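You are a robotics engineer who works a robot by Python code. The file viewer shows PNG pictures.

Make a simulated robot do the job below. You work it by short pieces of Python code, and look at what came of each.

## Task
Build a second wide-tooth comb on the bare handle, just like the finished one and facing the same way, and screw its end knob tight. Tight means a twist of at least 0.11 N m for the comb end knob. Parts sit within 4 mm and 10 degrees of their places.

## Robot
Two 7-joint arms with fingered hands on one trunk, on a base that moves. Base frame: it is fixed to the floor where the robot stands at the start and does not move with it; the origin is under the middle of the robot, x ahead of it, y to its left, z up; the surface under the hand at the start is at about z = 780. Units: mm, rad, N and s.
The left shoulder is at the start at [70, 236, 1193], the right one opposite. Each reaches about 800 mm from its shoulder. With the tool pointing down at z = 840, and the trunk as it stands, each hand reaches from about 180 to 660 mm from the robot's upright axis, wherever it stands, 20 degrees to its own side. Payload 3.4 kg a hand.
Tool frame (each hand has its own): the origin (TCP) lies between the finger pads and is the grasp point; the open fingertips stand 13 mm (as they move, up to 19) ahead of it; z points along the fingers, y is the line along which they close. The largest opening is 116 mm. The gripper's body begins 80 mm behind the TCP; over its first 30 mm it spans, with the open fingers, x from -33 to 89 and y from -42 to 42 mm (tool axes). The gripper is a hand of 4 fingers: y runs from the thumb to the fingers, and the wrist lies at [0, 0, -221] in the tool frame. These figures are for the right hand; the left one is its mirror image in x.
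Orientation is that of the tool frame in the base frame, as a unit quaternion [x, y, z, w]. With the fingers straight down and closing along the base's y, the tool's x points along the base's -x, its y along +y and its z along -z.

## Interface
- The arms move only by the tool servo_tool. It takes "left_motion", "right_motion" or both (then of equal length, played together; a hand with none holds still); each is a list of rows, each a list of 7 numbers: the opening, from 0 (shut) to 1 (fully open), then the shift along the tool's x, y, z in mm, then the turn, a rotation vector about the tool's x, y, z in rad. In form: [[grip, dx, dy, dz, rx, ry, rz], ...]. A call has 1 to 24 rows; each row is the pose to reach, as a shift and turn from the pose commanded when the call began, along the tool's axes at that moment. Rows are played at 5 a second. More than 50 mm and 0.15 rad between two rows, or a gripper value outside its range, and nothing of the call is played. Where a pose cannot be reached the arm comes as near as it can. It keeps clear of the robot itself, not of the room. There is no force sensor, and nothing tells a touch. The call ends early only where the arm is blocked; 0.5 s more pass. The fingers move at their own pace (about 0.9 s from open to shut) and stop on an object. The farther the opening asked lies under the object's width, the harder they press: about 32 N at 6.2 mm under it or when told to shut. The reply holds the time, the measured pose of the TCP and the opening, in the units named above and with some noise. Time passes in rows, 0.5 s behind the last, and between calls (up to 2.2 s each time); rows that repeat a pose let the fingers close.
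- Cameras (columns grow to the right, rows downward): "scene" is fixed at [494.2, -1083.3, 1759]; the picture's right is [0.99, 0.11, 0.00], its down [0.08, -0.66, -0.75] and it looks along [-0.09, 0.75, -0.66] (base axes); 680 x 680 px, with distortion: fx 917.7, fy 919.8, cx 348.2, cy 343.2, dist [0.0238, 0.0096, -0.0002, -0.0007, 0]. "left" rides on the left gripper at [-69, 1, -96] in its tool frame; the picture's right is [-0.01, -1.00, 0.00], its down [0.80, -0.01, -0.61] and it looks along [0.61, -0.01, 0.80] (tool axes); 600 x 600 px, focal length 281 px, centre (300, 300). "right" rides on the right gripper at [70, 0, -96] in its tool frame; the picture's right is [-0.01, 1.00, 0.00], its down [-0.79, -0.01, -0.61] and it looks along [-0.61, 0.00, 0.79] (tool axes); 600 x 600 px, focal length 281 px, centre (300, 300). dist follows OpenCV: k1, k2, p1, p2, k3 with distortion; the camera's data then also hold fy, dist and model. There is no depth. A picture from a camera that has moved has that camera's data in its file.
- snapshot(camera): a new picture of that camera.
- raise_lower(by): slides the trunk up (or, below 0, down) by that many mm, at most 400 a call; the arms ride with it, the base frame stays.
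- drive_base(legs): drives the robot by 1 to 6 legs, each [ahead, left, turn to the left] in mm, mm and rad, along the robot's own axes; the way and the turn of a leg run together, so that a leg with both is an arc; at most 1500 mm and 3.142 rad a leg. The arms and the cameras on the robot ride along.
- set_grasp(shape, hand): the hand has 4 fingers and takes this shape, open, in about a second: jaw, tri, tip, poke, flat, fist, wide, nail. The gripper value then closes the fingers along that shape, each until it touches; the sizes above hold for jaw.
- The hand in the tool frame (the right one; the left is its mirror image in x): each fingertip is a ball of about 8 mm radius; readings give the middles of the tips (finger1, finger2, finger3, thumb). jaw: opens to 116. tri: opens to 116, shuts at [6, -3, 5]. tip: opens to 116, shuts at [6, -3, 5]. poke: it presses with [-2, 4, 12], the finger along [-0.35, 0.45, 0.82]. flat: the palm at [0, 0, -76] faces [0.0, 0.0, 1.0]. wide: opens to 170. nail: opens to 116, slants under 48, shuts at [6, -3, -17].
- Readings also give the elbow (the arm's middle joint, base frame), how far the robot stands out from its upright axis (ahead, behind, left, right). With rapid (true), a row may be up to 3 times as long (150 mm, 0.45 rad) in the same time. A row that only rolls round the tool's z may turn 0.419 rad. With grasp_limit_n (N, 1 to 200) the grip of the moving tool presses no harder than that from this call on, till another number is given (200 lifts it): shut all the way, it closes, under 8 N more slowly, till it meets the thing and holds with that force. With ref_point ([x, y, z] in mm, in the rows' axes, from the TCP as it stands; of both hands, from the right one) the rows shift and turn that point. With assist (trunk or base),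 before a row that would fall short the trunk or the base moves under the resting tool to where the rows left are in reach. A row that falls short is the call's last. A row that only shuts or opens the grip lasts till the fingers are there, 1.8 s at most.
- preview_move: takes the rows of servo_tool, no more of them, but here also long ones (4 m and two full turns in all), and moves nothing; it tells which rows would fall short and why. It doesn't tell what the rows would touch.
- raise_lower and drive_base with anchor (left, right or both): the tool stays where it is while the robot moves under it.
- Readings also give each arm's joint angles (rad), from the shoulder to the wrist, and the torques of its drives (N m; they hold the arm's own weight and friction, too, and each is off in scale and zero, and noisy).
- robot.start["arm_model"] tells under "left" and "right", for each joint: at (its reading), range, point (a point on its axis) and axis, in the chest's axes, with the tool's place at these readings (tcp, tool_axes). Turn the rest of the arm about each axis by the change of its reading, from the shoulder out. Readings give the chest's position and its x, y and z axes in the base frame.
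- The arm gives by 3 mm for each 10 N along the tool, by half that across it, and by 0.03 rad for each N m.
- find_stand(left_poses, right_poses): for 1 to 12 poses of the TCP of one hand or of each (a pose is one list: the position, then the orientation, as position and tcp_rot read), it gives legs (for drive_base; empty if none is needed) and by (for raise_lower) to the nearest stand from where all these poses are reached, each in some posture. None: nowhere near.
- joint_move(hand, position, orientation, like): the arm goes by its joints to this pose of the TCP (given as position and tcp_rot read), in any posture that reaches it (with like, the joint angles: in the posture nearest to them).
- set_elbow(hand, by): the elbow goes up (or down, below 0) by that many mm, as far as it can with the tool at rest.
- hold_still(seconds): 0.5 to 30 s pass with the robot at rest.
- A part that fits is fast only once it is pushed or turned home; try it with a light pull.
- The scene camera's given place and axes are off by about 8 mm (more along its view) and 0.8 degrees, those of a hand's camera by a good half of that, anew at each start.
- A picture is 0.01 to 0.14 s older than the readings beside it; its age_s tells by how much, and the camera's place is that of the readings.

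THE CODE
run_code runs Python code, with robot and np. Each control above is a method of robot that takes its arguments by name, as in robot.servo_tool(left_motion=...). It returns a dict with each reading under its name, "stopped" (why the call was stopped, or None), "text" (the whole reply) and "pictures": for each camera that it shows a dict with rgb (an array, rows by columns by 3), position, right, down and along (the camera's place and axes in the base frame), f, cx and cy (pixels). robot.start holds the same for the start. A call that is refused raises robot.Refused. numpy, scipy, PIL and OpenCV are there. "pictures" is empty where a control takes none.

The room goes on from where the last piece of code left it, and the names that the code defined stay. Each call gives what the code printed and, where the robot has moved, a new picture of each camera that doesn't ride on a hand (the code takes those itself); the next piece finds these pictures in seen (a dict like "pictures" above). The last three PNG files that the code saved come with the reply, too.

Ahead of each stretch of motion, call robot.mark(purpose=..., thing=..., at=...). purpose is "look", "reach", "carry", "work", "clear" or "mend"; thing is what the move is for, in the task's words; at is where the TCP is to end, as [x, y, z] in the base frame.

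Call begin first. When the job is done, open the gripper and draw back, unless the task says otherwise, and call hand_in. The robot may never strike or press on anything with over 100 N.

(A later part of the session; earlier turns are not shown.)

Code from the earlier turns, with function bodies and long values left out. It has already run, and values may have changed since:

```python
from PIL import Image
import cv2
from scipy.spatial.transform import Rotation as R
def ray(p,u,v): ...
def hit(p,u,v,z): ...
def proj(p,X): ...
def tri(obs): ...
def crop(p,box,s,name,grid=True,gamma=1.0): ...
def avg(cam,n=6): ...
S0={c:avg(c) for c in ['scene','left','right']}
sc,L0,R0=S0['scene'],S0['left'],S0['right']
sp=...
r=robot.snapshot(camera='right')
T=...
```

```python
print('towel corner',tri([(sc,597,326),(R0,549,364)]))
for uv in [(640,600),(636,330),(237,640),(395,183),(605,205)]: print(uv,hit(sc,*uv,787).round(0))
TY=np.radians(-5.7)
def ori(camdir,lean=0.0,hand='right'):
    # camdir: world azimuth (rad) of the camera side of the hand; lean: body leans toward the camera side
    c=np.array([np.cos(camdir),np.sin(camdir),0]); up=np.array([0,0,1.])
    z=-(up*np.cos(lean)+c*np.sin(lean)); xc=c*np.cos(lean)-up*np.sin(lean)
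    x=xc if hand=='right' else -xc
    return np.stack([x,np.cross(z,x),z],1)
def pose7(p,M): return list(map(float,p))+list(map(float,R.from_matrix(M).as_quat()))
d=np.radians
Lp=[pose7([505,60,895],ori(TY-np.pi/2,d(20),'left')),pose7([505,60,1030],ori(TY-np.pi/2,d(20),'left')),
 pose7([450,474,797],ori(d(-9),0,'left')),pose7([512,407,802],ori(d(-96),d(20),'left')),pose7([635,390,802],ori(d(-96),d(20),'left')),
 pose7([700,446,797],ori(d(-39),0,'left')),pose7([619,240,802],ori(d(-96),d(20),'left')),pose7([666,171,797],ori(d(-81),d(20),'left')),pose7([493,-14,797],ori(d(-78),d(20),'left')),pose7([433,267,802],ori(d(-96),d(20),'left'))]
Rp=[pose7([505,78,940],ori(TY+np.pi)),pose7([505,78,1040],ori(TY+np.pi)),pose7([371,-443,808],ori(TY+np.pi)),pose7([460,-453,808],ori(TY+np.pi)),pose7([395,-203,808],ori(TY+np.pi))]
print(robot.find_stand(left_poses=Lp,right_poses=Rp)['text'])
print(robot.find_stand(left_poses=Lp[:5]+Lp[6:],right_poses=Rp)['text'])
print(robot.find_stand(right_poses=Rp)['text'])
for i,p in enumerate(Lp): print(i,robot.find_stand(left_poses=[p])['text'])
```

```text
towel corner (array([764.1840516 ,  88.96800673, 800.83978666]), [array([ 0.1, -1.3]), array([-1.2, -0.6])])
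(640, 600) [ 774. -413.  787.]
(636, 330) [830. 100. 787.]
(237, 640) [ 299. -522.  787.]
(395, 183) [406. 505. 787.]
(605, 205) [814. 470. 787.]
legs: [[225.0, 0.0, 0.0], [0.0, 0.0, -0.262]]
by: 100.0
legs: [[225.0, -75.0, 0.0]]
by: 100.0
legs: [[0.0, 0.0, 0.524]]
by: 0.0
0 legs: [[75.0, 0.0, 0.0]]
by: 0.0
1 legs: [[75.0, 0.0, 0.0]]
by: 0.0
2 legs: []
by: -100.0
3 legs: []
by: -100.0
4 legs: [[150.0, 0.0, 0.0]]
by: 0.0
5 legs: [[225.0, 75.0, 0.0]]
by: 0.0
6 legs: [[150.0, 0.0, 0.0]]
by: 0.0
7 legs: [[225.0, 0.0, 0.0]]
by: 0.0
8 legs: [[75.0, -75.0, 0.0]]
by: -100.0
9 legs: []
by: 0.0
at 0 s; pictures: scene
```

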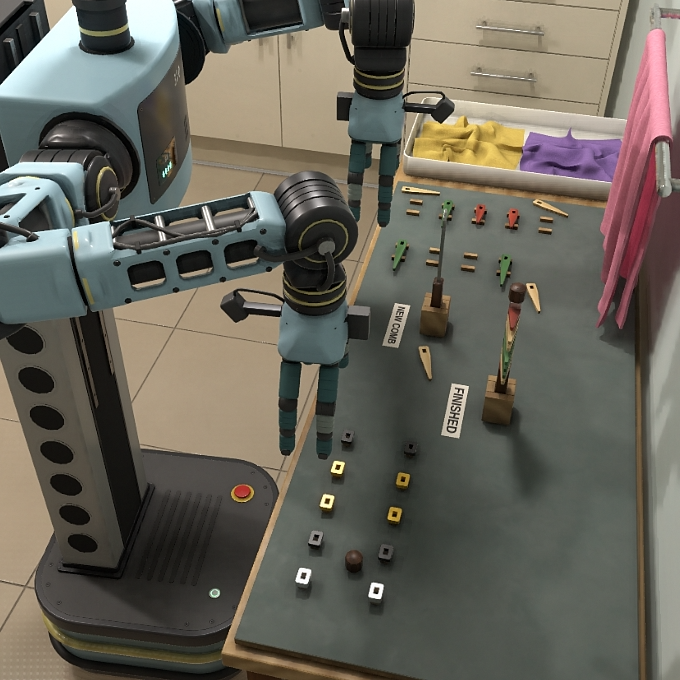

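```python
AM=robot.start['arm_model']
from scipy.optimize import least_squares
def rotm(a,t):
    K=np.array([[0,-a[2],a[1]],[a[2],0,-a[0]],[-a[1],a[0],0]]);return np.eye(3)+np.sin(t)*K+(1-np.cos(t))*K@K
def fk(h,q,full=False):
    m=AM[h];Rm=np.eye(3);t=np.zeros(3);pts=[]
    for i in range(7):
        a=np.array(m['axis'][i]);a=a/np.linalg.norm(a);p=np.array(m['point'][i])
        pts.append(Rm@p+t)
        Q=rotm(a,q[i]-m['at'][i]); t=t+Rm@(p-Q@p); Rm=Rm@Q
    P=Rm@np.array(m['tcp'])+t; M=Rm@np.array(m['tool_axes']).T
    return (P,M,pts) if full else (P,M)
print(fk('left',AM['left']['at']))
for h in AM:
    p=np.array(AM[h]['point']);print(h,np.linalg.norm(p[3]-p[1]),np.linalg.norm(p[5]-p[3]),np.linalg.norm(p[5]-AM[h]['tcp']))
    best=0
    for q4 in np.linspace(0.035,1,30):
        q=np.array(AM[h]['at']);q[3]=q4;_,_,pts=fk(h,q,True);best=max(best,np.linalg.norm(pts[5]-pts[1]))
    print('max',best)
def ik(h,P,M,chest,q0=None,head=0):
    Rz=rotm([0,0,1],head);Pc=Rz.T@(np.array(P)-chest);Mc=Rz.T@M
    rg=np.array(AM[h]['range']);q0=np.array(AM[h]['at']) if q0 is None else q0
    def f(q):
        p,m=fk(h,q);return np.r_[p-Pc,300*R.from_matrix(m@Mc.T).as_rotvec(),0.3*(q-q0)]
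    s=least_squares(f,np.clip(q0,rg[:,0]+.06,rg[:,1]-.06),bounds=(rg[:,0]+.05,rg[:,1]-.05))
    return s.x,np.linalg.norm(s.fun[:6])
def wd(h,p7,chest):
    M=R.from_quat(p7[3:]).as_matrix();w=np.array(p7[:3])-221*M[:,2]
    return np.linalg.norm(w-(chest+np.array(AM[h]['point'][1])))
for ch in [(4,-2,1193),(90,0,1150),(130,0,1150),(160,0,1150),(160,0,1193),(190,0,1193)]:
    ch=np.array(ch,float)
    print(ch,[int(wd('left',p,ch)) for p in Lp],[int(wd('right',p,ch)) for p in Rp])
    print('    ',[round(ik('left',p[:3],R.from_quat(p[3:]).as_matrix(),ch)[1]) for p in Lp],[round(ik('right',p[:3],R.from_quat(p[3:]).as_matrix(),ch)[1]) for p in Rp])
crop(sc,(0,380,400,680),3,'a.png',gamma=0.6)
crop(L0,(150,150,450,600),3,'b.png',gamma=0.7)
```

```text
(array([400.5, -64.6, -61. ]), array([[-1.0e+00,  3.0e-04,  3.3e-03],
       [ 3.0e-04,  1.0e+00, -2.6e-03],
       [-3.3e-03, -2.6e-03, -1.0e+00]]))
left 274.9907998461039 304.890898519454 221.4019195942077
max 579.8811440752775
right 274.9769808547617 304.86956227212977 221.50225732484083
max 579.8461047869611
[   4.   -2. 1193.] [503, 496, 480, 479, 590, 685, 574, 650, 576, 400] [536, 539, 399, 474, 364]
     [0, 0, 0, 0, 17, 87, 0, 57, 1, 0] [178, 161, 0, 0, 18]
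[  90.    0. 1150.] [426, 433, 398, 385, 496, 595, 480, 558, 500, 305] [467, 480, 322, 393, 268]
     [0, 0, 0, 0, 0, 13, 0, 0, 0, 0] [142, 132, 0, 0, 0]
[ 130.    0. 1150.] [395, 402, 369, 350, 458, 559, 443, 521, 473, 271] [438, 451, 297, 363, 234]
     [0, 0, 0, 0, 0, 0, 0, 0, 0, 0] [134, 124, 0, 0, 11]
[ 160.    0. 1150.] [373, 380, 350, 324, 430, 533, 415, 494, 454, 246] [417, 432, 281, 342, 209]
     [0, 0, 0, 0, 0, 0, 0, 0, 0, 1] [130, 120, 0, 0, 33]
[ 160.    0. 1193.] [381, 373, 368, 344, 446, 545, 431, 508, 470, 273] [419, 423, 302, 359, 237]
     [0, 0, 0, 0, 0, 0, 0, 0, 0, 0] [140, 122, 0, 0, 10]
[ 190.    0. 1193.] [360, 352, 351, 321, 419, 519, 405, 482, 452, 252] [399, 404, 289, 340, 216]
     [0, 0, 0, 0, 0, 0, 0, 0, 0, 0] [137, 119, 0, 0, 28]
at 0 s; pictures: a.png, b.png
```

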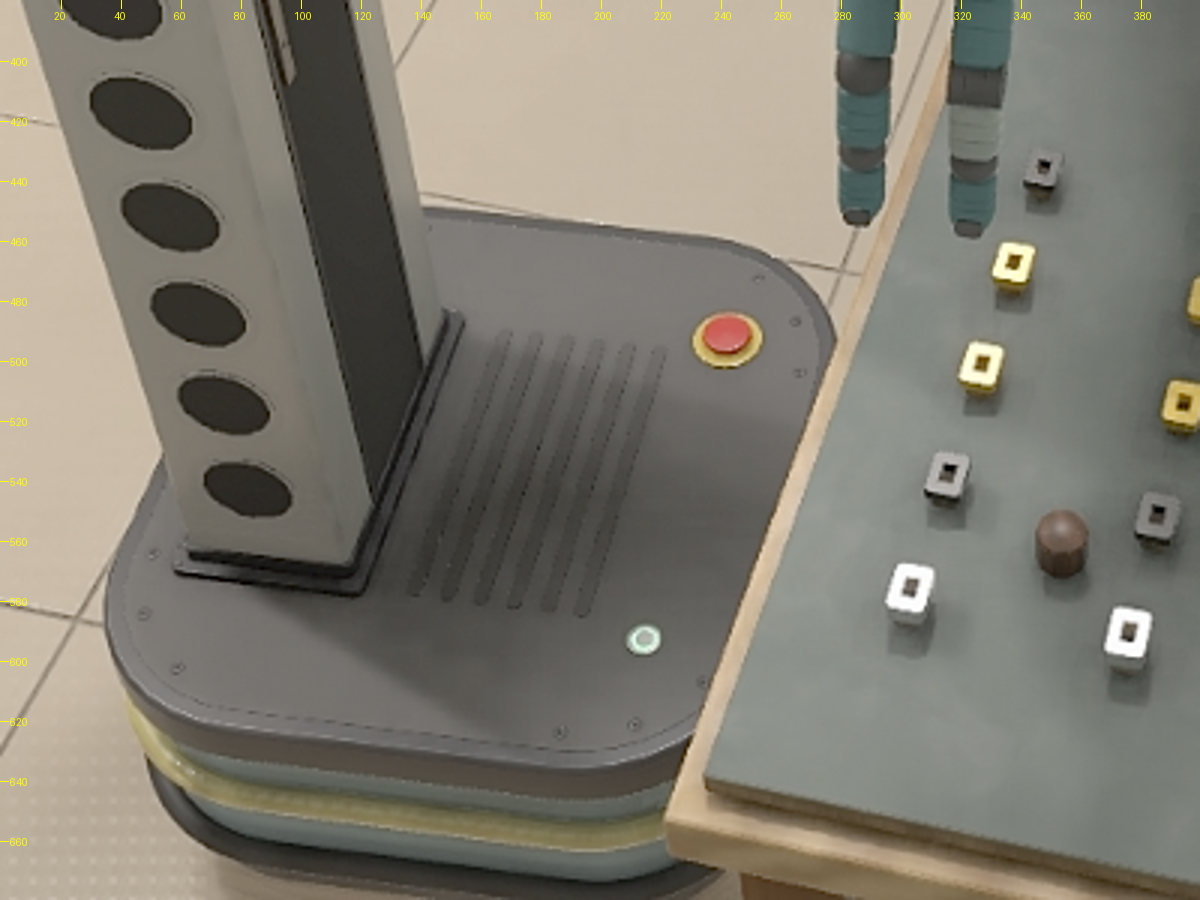

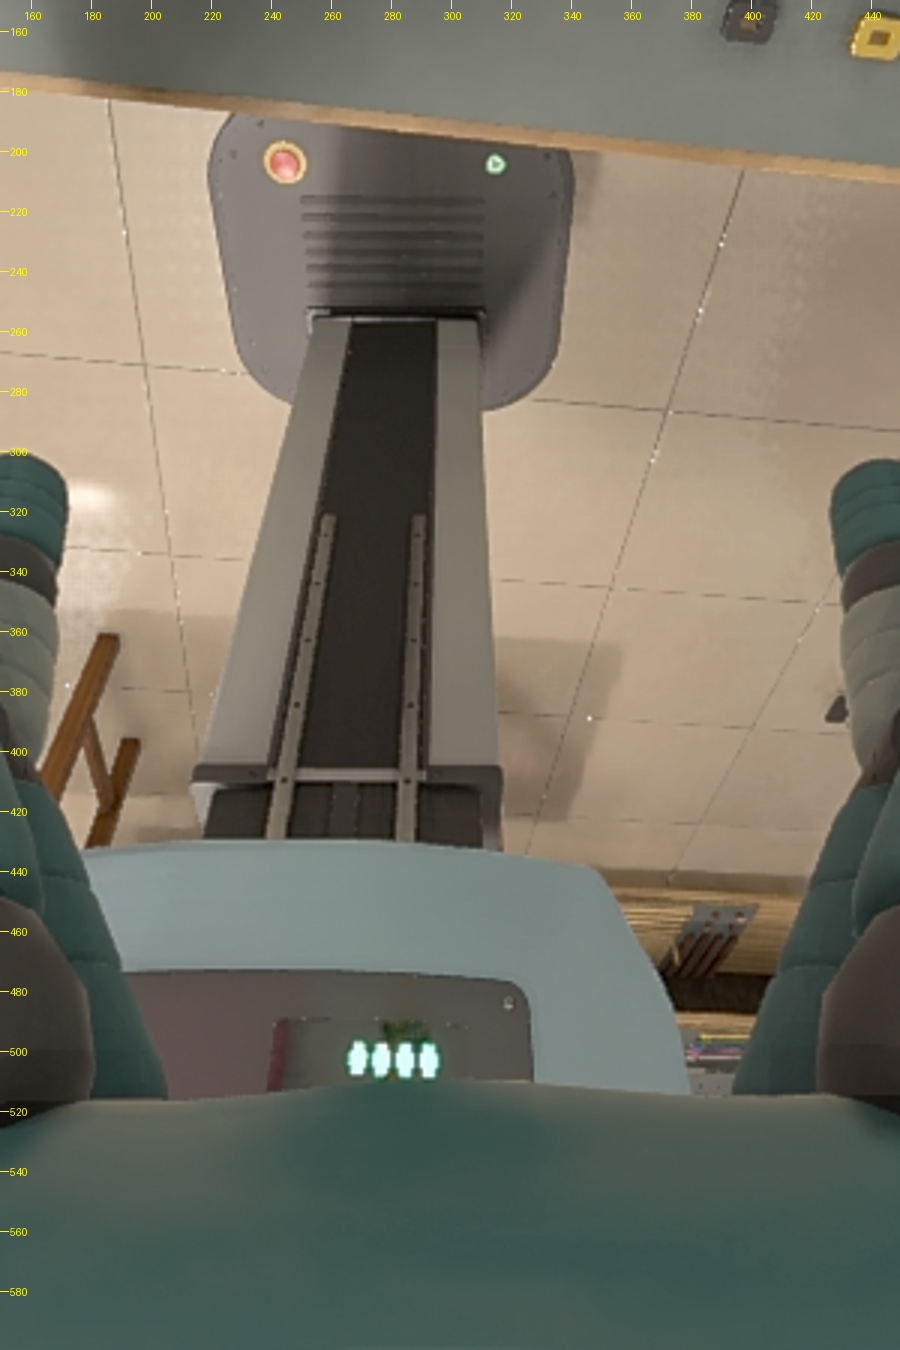

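```python
rng=np.random.default_rng(0)
ch=np.array([150,0,1170.])
def multi(h,P,M,ch,n=25):
    rg=np.array(AM[h]['range']);out=[]
    for i in range(n):
        q,e=ik(h,P,M,ch,rng.uniform(rg[:,0],rg[:,1]))
        if e<1.5: out.append(np.r_[q,fk(h,q,True)[2][3]+ch])
    return np.array(out)
np.set_printoptions(suppress=True,linewidth=160,precision=3)
for p in [Rp[1],Rp[2],Rp[4]]:
    o=multi('right',p[:3],R.from_quat(p[3:]).as_matrix(),ch);print(p[:3]);print(o[np.argsort(o[:,0])].round(2))
```

```text
[505.0, 78.0, 1040.0]
[[   1.45   -0.01   -1.19    1.65    1.48   -1.96    0.15  489.77 -205.12 1149.55]
 [   1.45   -0.01   -1.19    1.65    1.48   -1.96    0.15  489.77 -205.12 1149.55]
 [   1.45   -0.01   -1.19    1.65    1.48   -1.96    0.15  489.77 -205.12 1149.55]
 [   1.45   -0.01   -1.19    1.65    1.48   -1.96    0.15  489.77 -205.12 1149.56]
 [   1.52    0.02   -1.25    1.65    1.55   -1.89    0.15  491.11 -211.17 1166.06]
 [   2.42   -0.06   -2.06    1.65   -0.66    1.15    2.95  406.62 -191.2  1365.19]
 [   2.8    -0.35   -2.38    1.65    0.01    1.01    2.49  319.57 -120.83 1399.28]
 [   2.8    -0.35   -2.38    1.65    0.01    1.01    2.49  319.57 -120.83 1399.28]]
[371.0, -443.0, 808.0]
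[[  -1.1     0.8     0.79    2.28   -2.09    1.47    1.76   69.3  -444.17 1072.96]
 [  -1.1     0.8     0.79    2.28   -2.09    1.47    1.76   69.3  -444.17 1072.96]
 [  -0.61    2.52   -0.73    2.28   -2.21   -0.03    2.95  354.8  -409.55 1331.55]
 [  -0.61    2.52   -0.73    2.28    0.7     0.04    0.05  354.23 -409.54 1332.04]
 [  -0.53    0.27    0.75    2.28   -2.55    1.96    1.31  104.94 -326.24  937.26]
 [   0.49    2.03   -1.32    2.28    1.39   -0.72   -1.09  177.43 -491.   1260.07]
 [   1.34   -0.35    1.95    2.28    2.04    1.38   -0.34  473.95 -164.99 1100.74]
 [   1.34   -0.35    1.95    2.28   -1.11   -1.38    2.8   473.96 -164.99 1100.78]
 [   1.34   -0.35    1.95    2.28   -1.11   -1.38    2.8   473.96 -164.99 1100.78]
 [   1.5     2.1    -2.06    2.28    1.22   -1.14   -1.22  101.41 -483.42 1165.96]
 [   1.57    2.12   -2.1     2.28   -1.93    1.17    1.9    96.52 -480.74 1156.58]
 [   1.63    2.14   -2.14    2.28   -1.95    1.21    1.89   91.99 -477.76 1147.23]
 [   2.12    0.21    2.38    2.28    1.68    0.54   -0.63  452.59 -309.23 1291.04]
 [   2.35    0.45    2.42    2.28   -1.62   -0.24    2.49  400.99 -369.36 1323.82]
 [   2.54    0.63    2.41    2.28    0.55    0.03    0.19  352.88 -410.36 1332.07]
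 [   2.55    0.64    2.41    2.28    0.22    0.03    0.51  350.48 -412.15 1332.1 ]
 [   2.56    0.65    2.4     2.28   -0.16    0.03    0.89  348.05 -413.95 1332.1 ]
 [   2.62    0.7     2.39    2.28    1.91   -0.08   -1.22  332.43 -424.94 1331.38]
 [   2.64    0.71    2.39    2.28    1.86   -0.09   -1.17  329.41 -426.97 1331.09]]
[395.0, -203.0, 808.0]
Traceback (most recent call last):
  File "code7", line 12, in <module>
    o=multi('right',p[:3],R.from_quat(p[3:]).as_matrix(),ch);print(p[:3]);print(o[np.argsort(o[:,0])].round(2))
                                                                                             ~^^^^^
IndexError: too many indices for array: array is 1-dimensional, but 2 were indexed
at 0 s; pictures: none, as the robot has not moved
```

```python
robot.mark(purpose='reach',thing='comb spacers and teeth',at=[382.7,-407.2,1078.8])
r=robot.set_grasp(shape='tip',hand='right'); print(r['text'])
p=avg('right',4); crop(p,(0,0,600,600),2,'a.png')
p=avg('scene',4); crop(p,(200,240,420,480),5,'b.png')
```

```text
t: 0.9
left_position: [404.9, -68.6, 1131.2]
left_tcp_rot: [0.0, 1.0, 0.001, -0.001]
left_opening: 116.1
left_shape: jaw
left_fingertips: [[-19.0, 65.7, 5.1], [19.1, 66.3, 5.3], [18.6, -66.5, 5.1], [-18.8, -65.9, 5.0]]
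left_joint angles: [1.826, 0.037, -1.353, 1.407, -1.347, 1.831, -0.145]
left_joint torques: [12.2, 2.22, 5.06, -0.48, -0.11, -0.16, -0.02]
left_elbow: [334.6, 215.3, 1267.9]
right_position: [383.1, -407.3, 1079.0]
right_tcp_rot: [0.0, 1.0, 0.001, -0.001]
right_opening: 115.9
right_shape: tip
right_fingertips: [[18.5, 65.4, 4.8], [-19.1, 65.9, 5.4], [-18.4, -65.9, 4.8], [19.1, -66.2, 5.2]]
right_joint angles: [0.082, 1.829, 0.117, 1.958, 1.885, -1.653, -1.166]
right_joint torques: [5.53, 8.34, 5.03, -2.03, 0.02, 0.08, -0.02]
right_elbow: [92.5, -495.5, 1265.4]
trunk travel left (down, up): [-700.0, 240.0]
robot x, y, heading: [-0.5, -2.0, 0.001]
stands out: [502.0, 263.0, 293.0, 571.0]
chest position: [3.8, -1.9, 1193.4]
chest axes: [[1.0, 0.0, -0.0023], [0.0, 1.0, 0.0017], [0.0023, -0.0017, 1.0]]
at 1 s; pictures: scene, a.png, b.png
```

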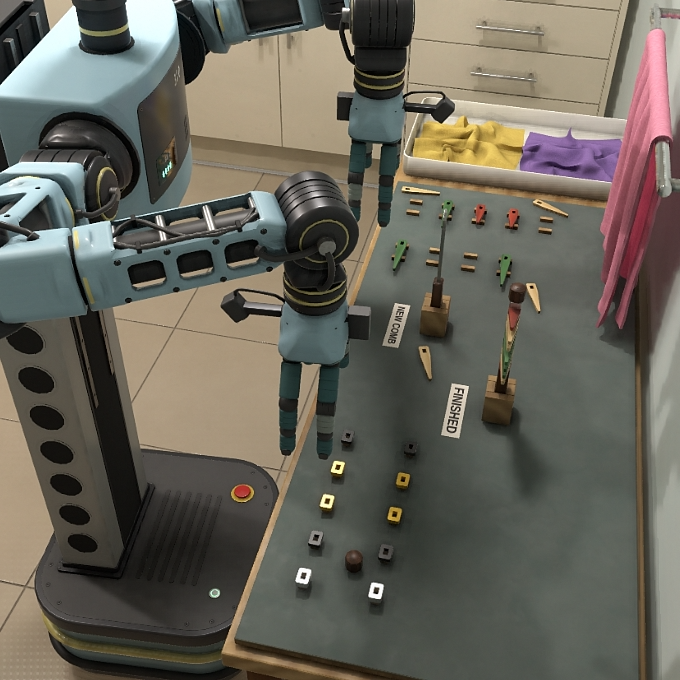

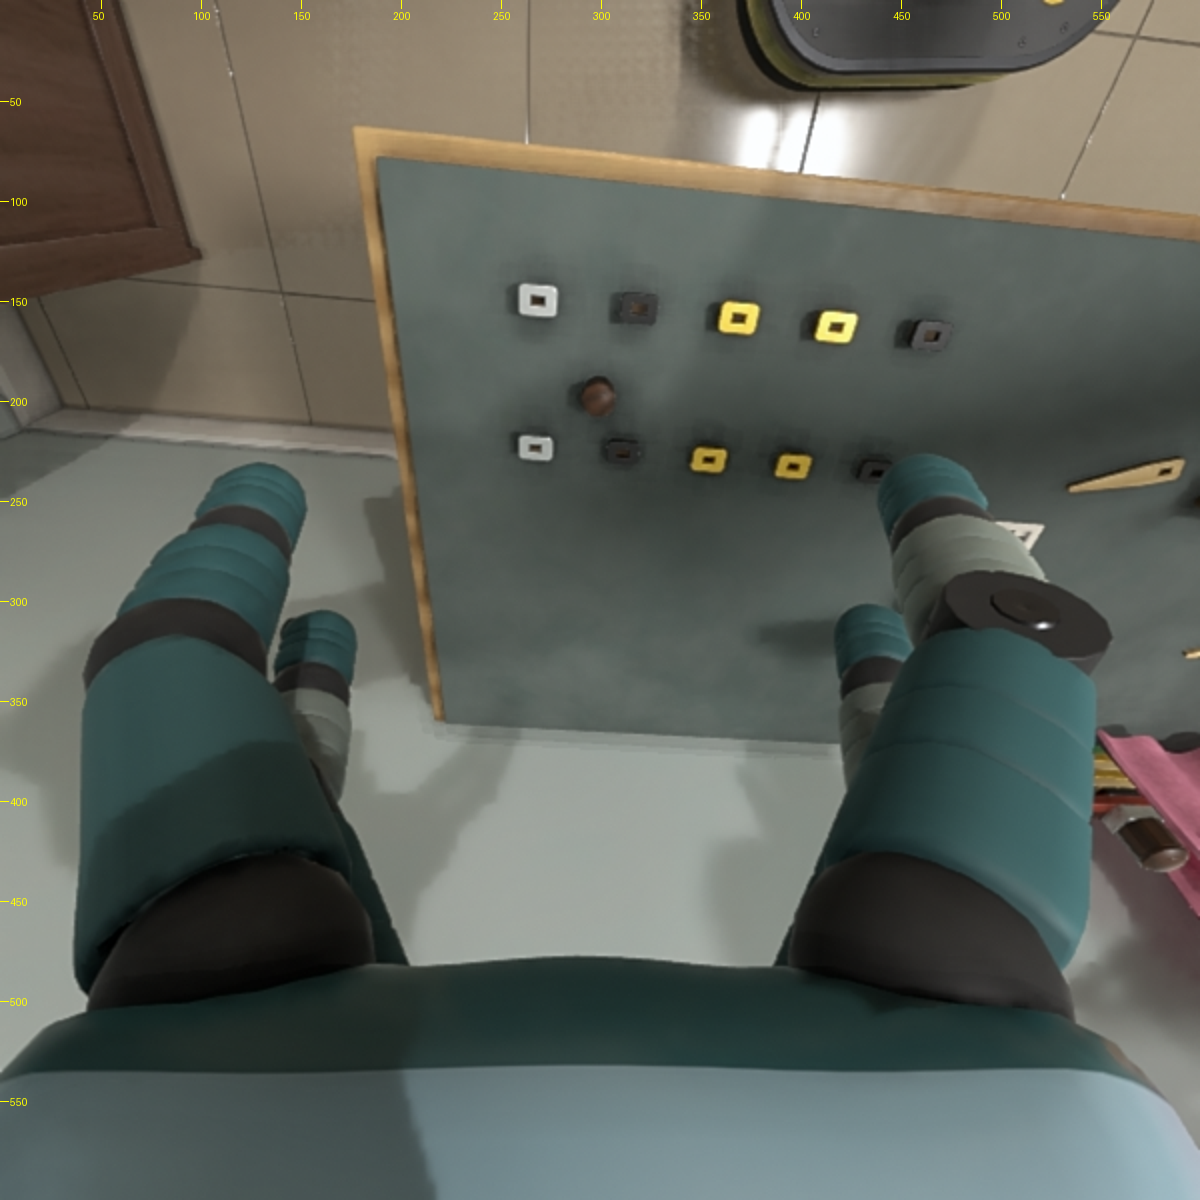

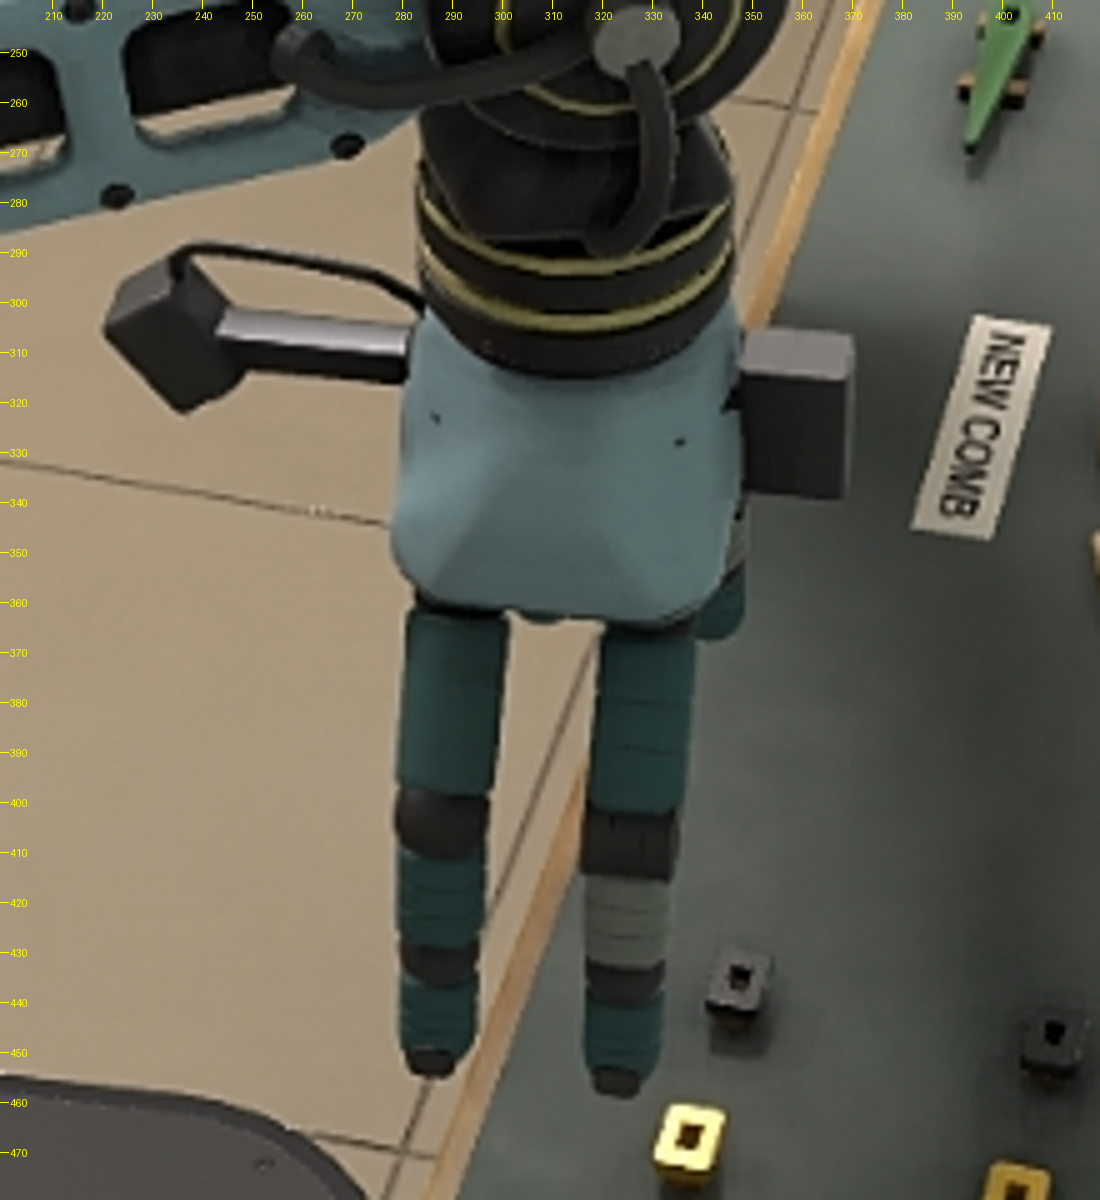

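```python
qL=np.array(AM['left']['at']); qR=np.array([0.6,0.7,-0.6,1.9,1.3,-1.3,-0.5])
for ch,hd in [((134,50,1193),-0.15),((124,30,1193),-0.15),((140,30,1193),-0.1)]:
    ch=np.array(ch,float);print(ch,hd)
    for h,PP,q0 in (('left',Lp,qL),('right',Rp,qR)):
        for p in PP:
            q,e=ik(h,p[:3],R.from_quat(p[3:]).as_matrix(),ch,q0,hd);print('  ',h,p[:3],q.round(2),round(e))
```

```text
[ 134.   50. 1193.] -0.15
   left [505.0, 60.0, 895.0] [ 1.56  0.26 -1.84  1.81 -1.63  1.66 -1.53] 0
   left [505.0, 60.0, 1030.0] [ 1.68  0.3  -1.54  1.85 -1.44  1.96 -1.54] 0
   left [450.0, 474.0, 797.0] [ 1.23  1.88 -1.92  2.09 -1.85  0.95 -1.3 ] 0
   left [512.0, 407.0, 802.0] [ 1.39  1.43 -2.03  2.14 -2.2   1.34 -2.19] 0
   left [635.0, 390.0, 802.0] [ 1.53  1.05 -2.1   1.65 -1.93  1.25 -2.34] 0
   left [700.0, 446.0, 797.0] [ 1.23  1.04 -1.64  1.08 -1.55  1.17 -2.06] 0
   left [619.0, 240.0, 802.0] [ 1.52  0.68 -2.09  1.66 -1.84  1.34 -2.01] 0
   left [666.0, 171.0, 797.0] [ 1.39  0.37 -1.92  1.17 -1.72  1.45 -1.96] 0
   left [493.0, -14.0, 797.0] [ 1.33 -0.06 -1.92  1.32 -1.65  1.54 -1.35] 0
   left [433.0, 267.0, 802.0] [ 1.74  0.78 -2.52  2.35 -2.07  1.27 -1.42] 0
   right [505.0, 78.0, 940.0] [ 1.04 -0.02 -1.2   1.65  1.03 -1.94 -0.16] 0
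   right [505.0, 78.0, 1040.0] [ 1.38 -0.03 -1.19  1.63  1.39 -1.96 -0.04] 0
   right [371.0, -443.0, 808.0] [ 0.37  1.73 -1.03  1.99  1.44 -0.92 -1.27] 0
   right [460.0, -453.0, 808.0] [ 0.35  1.36 -0.71  1.69  1.32 -1.26 -1.35] 0
   right [395.0, -203.0, 808.0] [ 0.34  1.09 -0.93  2.33  0.88 -1.53 -0.55] 0
[ 124.   30. 1193.] -0.15
   left [505.0, 60.0, 895.0] [ 1.57  0.33 -1.85  1.85 -1.64  1.65 -1.56] 0
   left [505.0, 60.0, 1030.0] [ 1.68  0.38 -1.54  1.89 -1.45  1.96 -1.58] 0
   left [450.0, 474.0, 797.0] [ 1.26  1.87 -1.92  2.01 -1.79  0.95 -1.38] 0
   left [512.0, 407.0, 802.0] [ 1.37  1.46 -1.99  2.09 -2.19  1.31 -2.27] 0
   left [635.0, 390.0, 802.0] [ 1.52  1.07 -2.08  1.59 -1.92  1.23 -2.42] 0
   left [700.0, 446.0, 797.0] [ 1.21  1.   -1.61  0.95 -1.53  1.19 -2.16] 0
   left [619.0, 240.0, 802.0] [ 1.52  0.72 -2.09  1.64 -1.85  1.33 -2.07] 0
   left [666.0, 171.0, 797.0] [ 1.39  0.4  -1.92  1.16 -1.72  1.44 -2.01] 0
   left [493.0, -14.0, 797.0] [ 1.34  0.01 -1.92  1.37 -1.66  1.53 -1.36] 0
   left [433.0, 267.0, 802.0] [ 1.74  0.9  -2.52  2.35 -2.11  1.29 -1.52] 0
   right [505.0, 78.0, 940.0] [ 1.06 -0.1  -1.2   1.54  1.02 -1.92 -0.18] 0
   right [505.0, 78.0, 1040.0] [ 1.38 -0.11 -1.18  1.52  1.34 -1.96 -0.08] 0
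   right [371.0, -443.0, 808.0] [ 0.35  1.69 -0.98  2.02  1.38 -0.96 -1.19] 0
   right [460.0, -453.0, 808.0] [ 0.37  1.31 -0.71  1.71  1.27 -1.3  -1.3 ] 0
   right [395.0, -203.0, 808.0] [ 0.39  1.   -0.97  2.3   0.85 -1.58 -0.52] 0
[ 140.   30. 1193.] -0.1
   left [505.0, 60.0, 895.0] [ 1.57  0.26 -1.85  1.85 -1.64  1.65 -1.55] 0
   left [505.0, 60.0, 1030.0] [ 1.68  0.31 -1.53  1.89 -1.45  1.96 -1.56] 0
   left [450.0, 474.0, 797.0] [ 1.25  1.84 -1.91  2.04 -1.81  0.96 -1.37] 0
   left [512.0, 407.0, 802.0] [ 1.41  1.41 -2.04  2.11 -2.2   1.32 -2.25] 0
   left [635.0, 390.0, 802.0] [ 1.54  1.02 -2.11  1.62 -1.92  1.23 -2.39] 0
   left [700.0, 446.0, 797.0] [ 1.23  0.98 -1.62  1.   -1.55  1.19 -2.12] 0
   left [619.0, 240.0, 802.0] [ 1.53  0.66 -2.1   1.66 -1.85  1.33 -2.05] 0
   left [666.0, 171.0, 797.0] [ 1.39  0.35 -1.93  1.18 -1.72  1.44 -1.99] 0
   left [493.0, -14.0, 797.0] [ 1.34 -0.05 -1.93  1.37 -1.66  1.53 -1.35] 0
   left [433.0, 267.0, 802.0] [ 1.74  0.81 -2.52  2.35 -2.1   1.28 -1.49] 0
   right [505.0, 78.0, 940.0] [ 1.03 -0.03 -1.2   1.66  1.02 -1.95 -0.1 ] 0
   right [505.0, 78.0, 1040.0] [ 1.38 -0.03 -1.19  1.64  1.39 -1.96  0.02] 0
   right [371.0, -443.0, 808.0] [ 0.39  1.82 -1.13  2.08  1.41 -0.83 -1.18] 0
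   right [460.0, -453.0, 808.0] [ 0.33  1.5  -0.8   1.8   1.39 -1.13 -1.26] 0
   right [395.0, -203.0, 808.0] [ 0.3   1.11 -0.94  2.39  0.84 -1.52 -0.45] 0
at 1 s; pictures: none, as the robot has not moved
```

```python
LAST={}
CMD={}
def rd(r,h): return np.array(r[h+'_position'],float),R.from_quat(r[h+'_tcp_rot']).as_matrix()
def keep(r):
    LAST.clear();LAST.update(r);return r
def show(r=None,hs=('left','right')):
    r=r or LAST
    print('t',r['t'],'stopped',r['stopped'])
    for h in hs:
        print(' ',h,r[h+'_position'],r[h+'_tcp_rot'],'open',r[h+'_opening'],'tips',r[h+'_fingertips'])
        print('     q',r[h+'_joint angles'],'tq',r[h+'_joint torques'],'elbow',r[h+'_elbow'])
robot.mark(purpose='reach',thing='comb parts on the table',at=[448,-415,1079])
r=keep(robot.drive_base(legs=[[127,58,-0.15]])); print(r['text'])
S1={c:avg(c,4) for c in ['scene','left','right']}
crop(S1['left'],(0,0,600,600),2,'a.png');crop(S1['right'],(0,0,600,600),2,'b.png')
```

```text
t: 3.0
left_position: [521.1, -79.3, 1130.2]
left_tcp_rot: [0.074, 0.997, 0.001, -0.001]
left_opening: 116.1
left_shape: jaw
left_fingertips: [[-19.0, 65.7, 5.1], [19.1, 66.3, 5.3], [18.6, -66.5, 5.1], [-18.8, -65.9, 5.0]]
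left_joint angles: [1.827, 0.038, -1.353, 1.407, -1.347, 1.831, -0.143]
left_joint torques: [11.97, 1.94, 4.75, -0.7, -0.17, -0.1, -0.07]
left_elbow: [494.4, 215.0, 1267.8]
right_position: [448.3, -411.8, 1081.2]
right_tcp_rot: [0.074, 0.997, 0.002, -0.001]
right_opening: 115.9
right_shape: tip
right_fingertips: [[18.5, 65.4, 4.8], [-19.1, 65.9, 5.4], [-18.4, -65.9, 4.8], [19.1, -66.2, 5.2]]
right_joint angles: [0.082, 1.827, 0.115, 1.958, 1.885, -1.653, -1.166]
right_joint torques: [5.4, 9.33, 5.19, -2.6, 0.08, 0.24, -0.03]
right_elbow: [150.6, -459.9, 1268.4]
trunk travel left (down, up): [-700.0, 240.0]
robot x, y, heading: [132.1, 51.0, -0.147]
stands out: [501.0, 263.0, 292.0, 572.0]
chest position: [132.5, 46.8, 1194.4]
chest axes: [[0.989, -0.1482, -0.0017], [0.1482, 0.989, 0.0019], [0.0014, -0.0021, 1.0]]
at 3 s; pictures: scene, a.png, b.png
```

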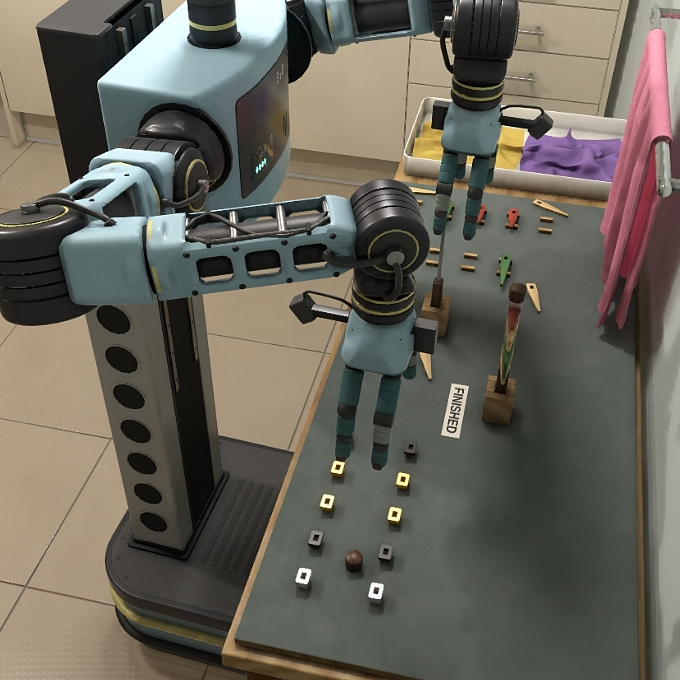

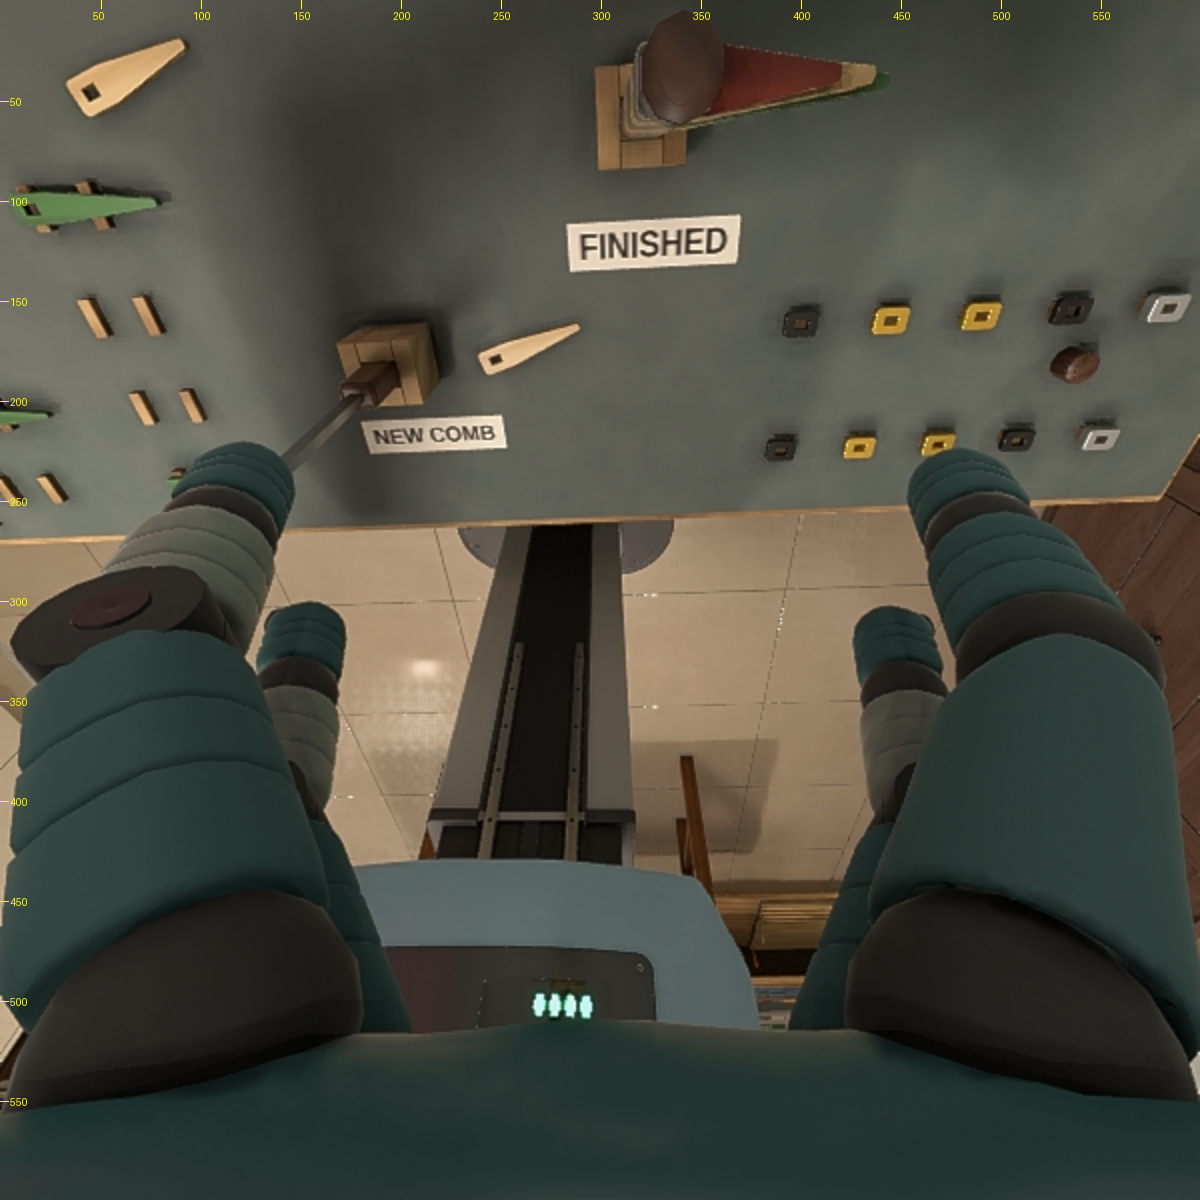

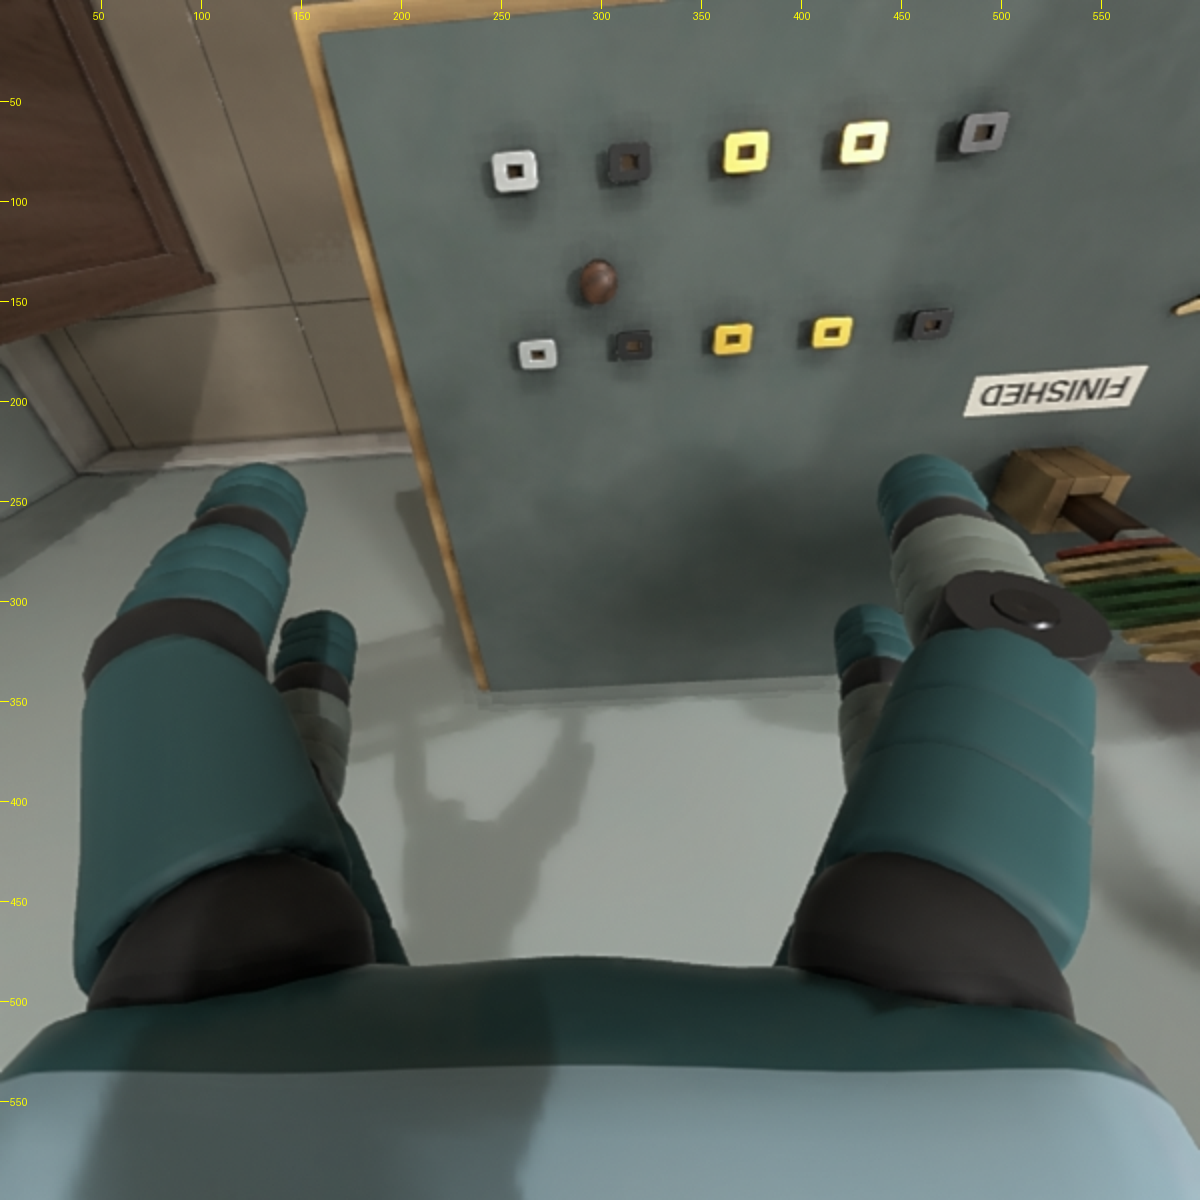

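```python
from scipy.spatial.transform import Slerp
for h in ('left','right'): CMD[h]=rd(LAST,h)
GRIP={'left':1.0,'right':1.0}
def rel(h,P,M,g):
    P0,M0=CMD[h]; return [float(g)]+list(map(float,M0.T@(P-P0)))+list(map(float,R.from_matrix(M0.T@M).as_rotvec()))
def path(h,wps,step=40,astep=0.12,n=None,blend=40,ease=True):
    """wps: list of (P,M,grip); returns list of (P,M,g), corners rounded, eased at both ends"""
    W=[(CMD[h][0],CMD[h][1],GRIP[h])]+[(np.array(p,float),m,g) for p,m,g in wps]
    L=[max(np.linalg.norm(b[0]-a[0])/step,np.linalg.norm(R.from_matrix(a[1].T@b[1]).as_rotvec())/astep,1e-3) for a,b in zip(W,W[1:])]
    cum=np.r_[0,np.cumsum(L)];sl=Slerp(cum,R.from_matrix([w[1] for w in W]))
    PP=np.array([w[0] for w in W])
    def lin(s): return np.array([np.interp(s,cum,PP[:,k]) for k in range(3)])
    def pos(s):
        for i in range(1,len(W)-1):
            b0=min(L[i-1]*0.5,L[i-1]*blend/max(np.linalg.norm(PP[i]-PP[i-1]),1e-6));b1=min(L[i]*0.5,L[i]*blend/max(np.linalg.norm(PP[i+1]-PP[i]),1e-6))
            if cum[i]-b0<s<cum[i]+b1:
                t=(s-cum[i]+b0)/(b0+b1);return (1-t)**2*lin(cum[i]-b0)+2*t*(1-t)*PP[i]+t*t*lin(cum[i]+b1)
        return lin(s)
    if n is None: n=int(np.ceil(cum[-1]+(1.5 if ease and cum[-1]>1.5 else 0)))
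    w=np.ones(n)
    if ease and n>=4: w[0]=0.55;w[-1]=0.3;w[-2]=0.7
    ss=np.minimum(np.cumsum(w)/w.sum()*cum[-1],cum[-1])
    return [(pos(s),sl(s).as_matrix(),float(np.interp(s,cum,[x[2] for x in W]))) for s in ss]
def play(paths,preview=False,**kw):
    n=max(len(p) for p in paths.values())
    paths={h:p+[p[-1]]*(n-len(p)) for h,p in paths.items()}
    for i in range(0,n,24):
        a={h+'_motion':[rel(h,*x) for x in p[i:i+24]] for h,p in paths.items()}
        if preview:
            print(robot.preview_move(**a)['text']);return
        r=keep(robot.servo_tool(**a,**kw))
        for h,p in paths.items():
            x=p[i:i+24][-1];CMD[h]=(x[0],x[1]);GRIP[h]=x[2]
        if r['stopped']:
            print('STOPPED',r['stopped']);print(r['text']);raise RuntimeError('stopped')
    for h in paths:
        P,M=rd(r,h);print(h,'t',r['t'],'at',P,'err',(P-CMD[h][0]).round(1),'rot',(R.from_matrix(M@CMD[h][1].T).as_rotvec()).round(3),'open',r[h+'_opening'])
    return r
MR=ori(TY+np.pi); ML=ori(TY-np.pi/2,0,'left')
pl=path('left',[([540,200,1100],ori(TY-1.0,0,'left'),0.6),([570,410,930],ML,0.3)],blend=80)
pr=path('right',[([490,-150,1000],MR,1.0)],n=len(pl))
print(len(pl));play({'left':pl,'right':pr},preview=True)
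print(robot.preview_move(right_motion=[rel('right',np.array(p,float),m,1) for p,m in [([490,-150,1000],MR),([460,-453,808],MR),([460,-300,1000],MR),([505,78,1040],MR)]])['text'])
```

```text
17
every row is in reach
left fingertips at the last pose, as now bent (base frame): [[634.0, 385.0, 925.0], [638.0, 423.0, 925.0], [507.0, 437.0, 925.0], [503.0, 399.0, 925.0]]
right fingertips at the last pose, as now bent (base frame): [[477.0, -81.0, 993.0], [515.0, -85.0, 993.0], [502.0, -216.0, 993.0], [464.0, -213.0, 993.0]]
right hand would fall short: row 1, 4 (row 1: the arm would meet the other arm; short by 23.0 mm and 0.0 rad; the last pose is in reach with the trunk moved by 150.0 mm; with assist the robot looks for a place from which the rows are in reach)
right fingertips at the last pose, as now bent (base frame): [[492.0, 147.0, 1032.0], [530.0, 143.0, 1032.0], [517.0, 12.0, 1033.0], [479.0, 15.0, 1033.0]]
at 3 s; pictures: scene
```

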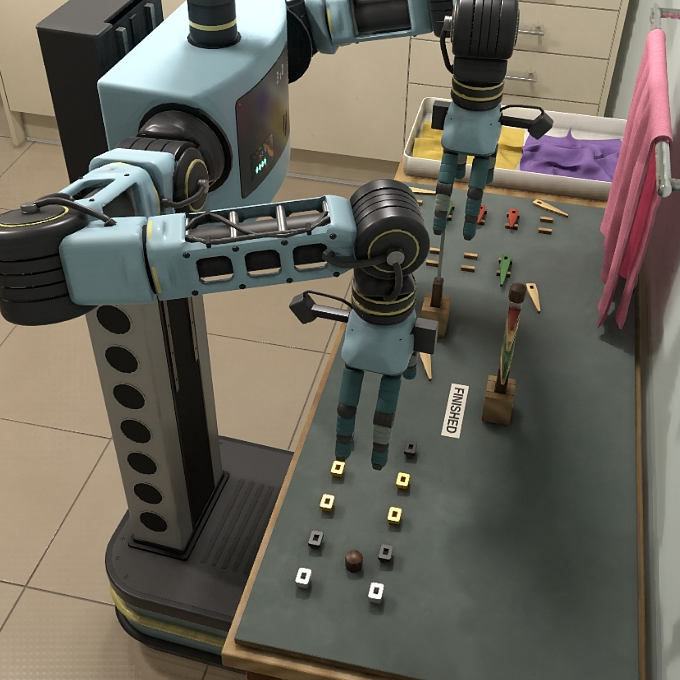

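```python
robot.mark(purpose='look',thing='finished comb',at=[490,-150,1000])
keep(robot.set_grasp(shape='tip',hand='left'))
play({'left':pl,'right':pr}); show()
S2={c:avg(c,6) for c in ['scene','left','right']}; RD2=dict(LAST)
crop(S2['left'],(0,0,600,600),2,'a.png');crop(S2['right'],(0,0,600,600),2,'b.png')
crop(S2['right'],(220,240,400,490),6,'c.png',gamma=0.7)
```

```text
left t 8.8 at [569.4 410.6 928.9] err [-0.6  0.6 -1.1] rot [-0.001 -0.001 -0.002] open 35.0
right t 8.8 at [ 490.7 -148.4  997.6] err [ 0.7  1.6 -2.4] rot [-0.002  0.    -0.003] open 115.9
t 8.8 stopped None
  left [569.4, 410.6, 928.9] [0.742, 0.67, 0.0, 0.001] open 35.0 tips [[-18.2, 25.0, 4.0], [19.7, 25.5, 4.3], [19.2, -25.3, 4.0], [-18.6, -24.8, 4.9]]
     q [1.388, 1.606, -1.518, 1.993, -1.62, 1.445, -2.705] tq [5.69, 2.8, 5.32, 0.94, -0.11, -0.14, 0.0] elbow [294.6, 539.8, 1188.7]
  right [490.7, -148.4, 997.6] [0.051, 0.999, -0.001, 0.0] open 115.9 tips [[18.5, 65.4, 4.8], [-19.1, 65.9, 5.4], [-18.4, -65.9, 4.8], [19.1, -66.2, 5.2]]
     q [-0.806, 2.471, 0.857, 2.145, 1.991, -1.14, -0.449] tq [9.39, 1.12, 3.79, -3.22, -0.03, 0.02, -0.04] elbow [317.0, -372.3, 1336.1]
at 9 s; pictures: scene, a.png, b.png, c.png
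```

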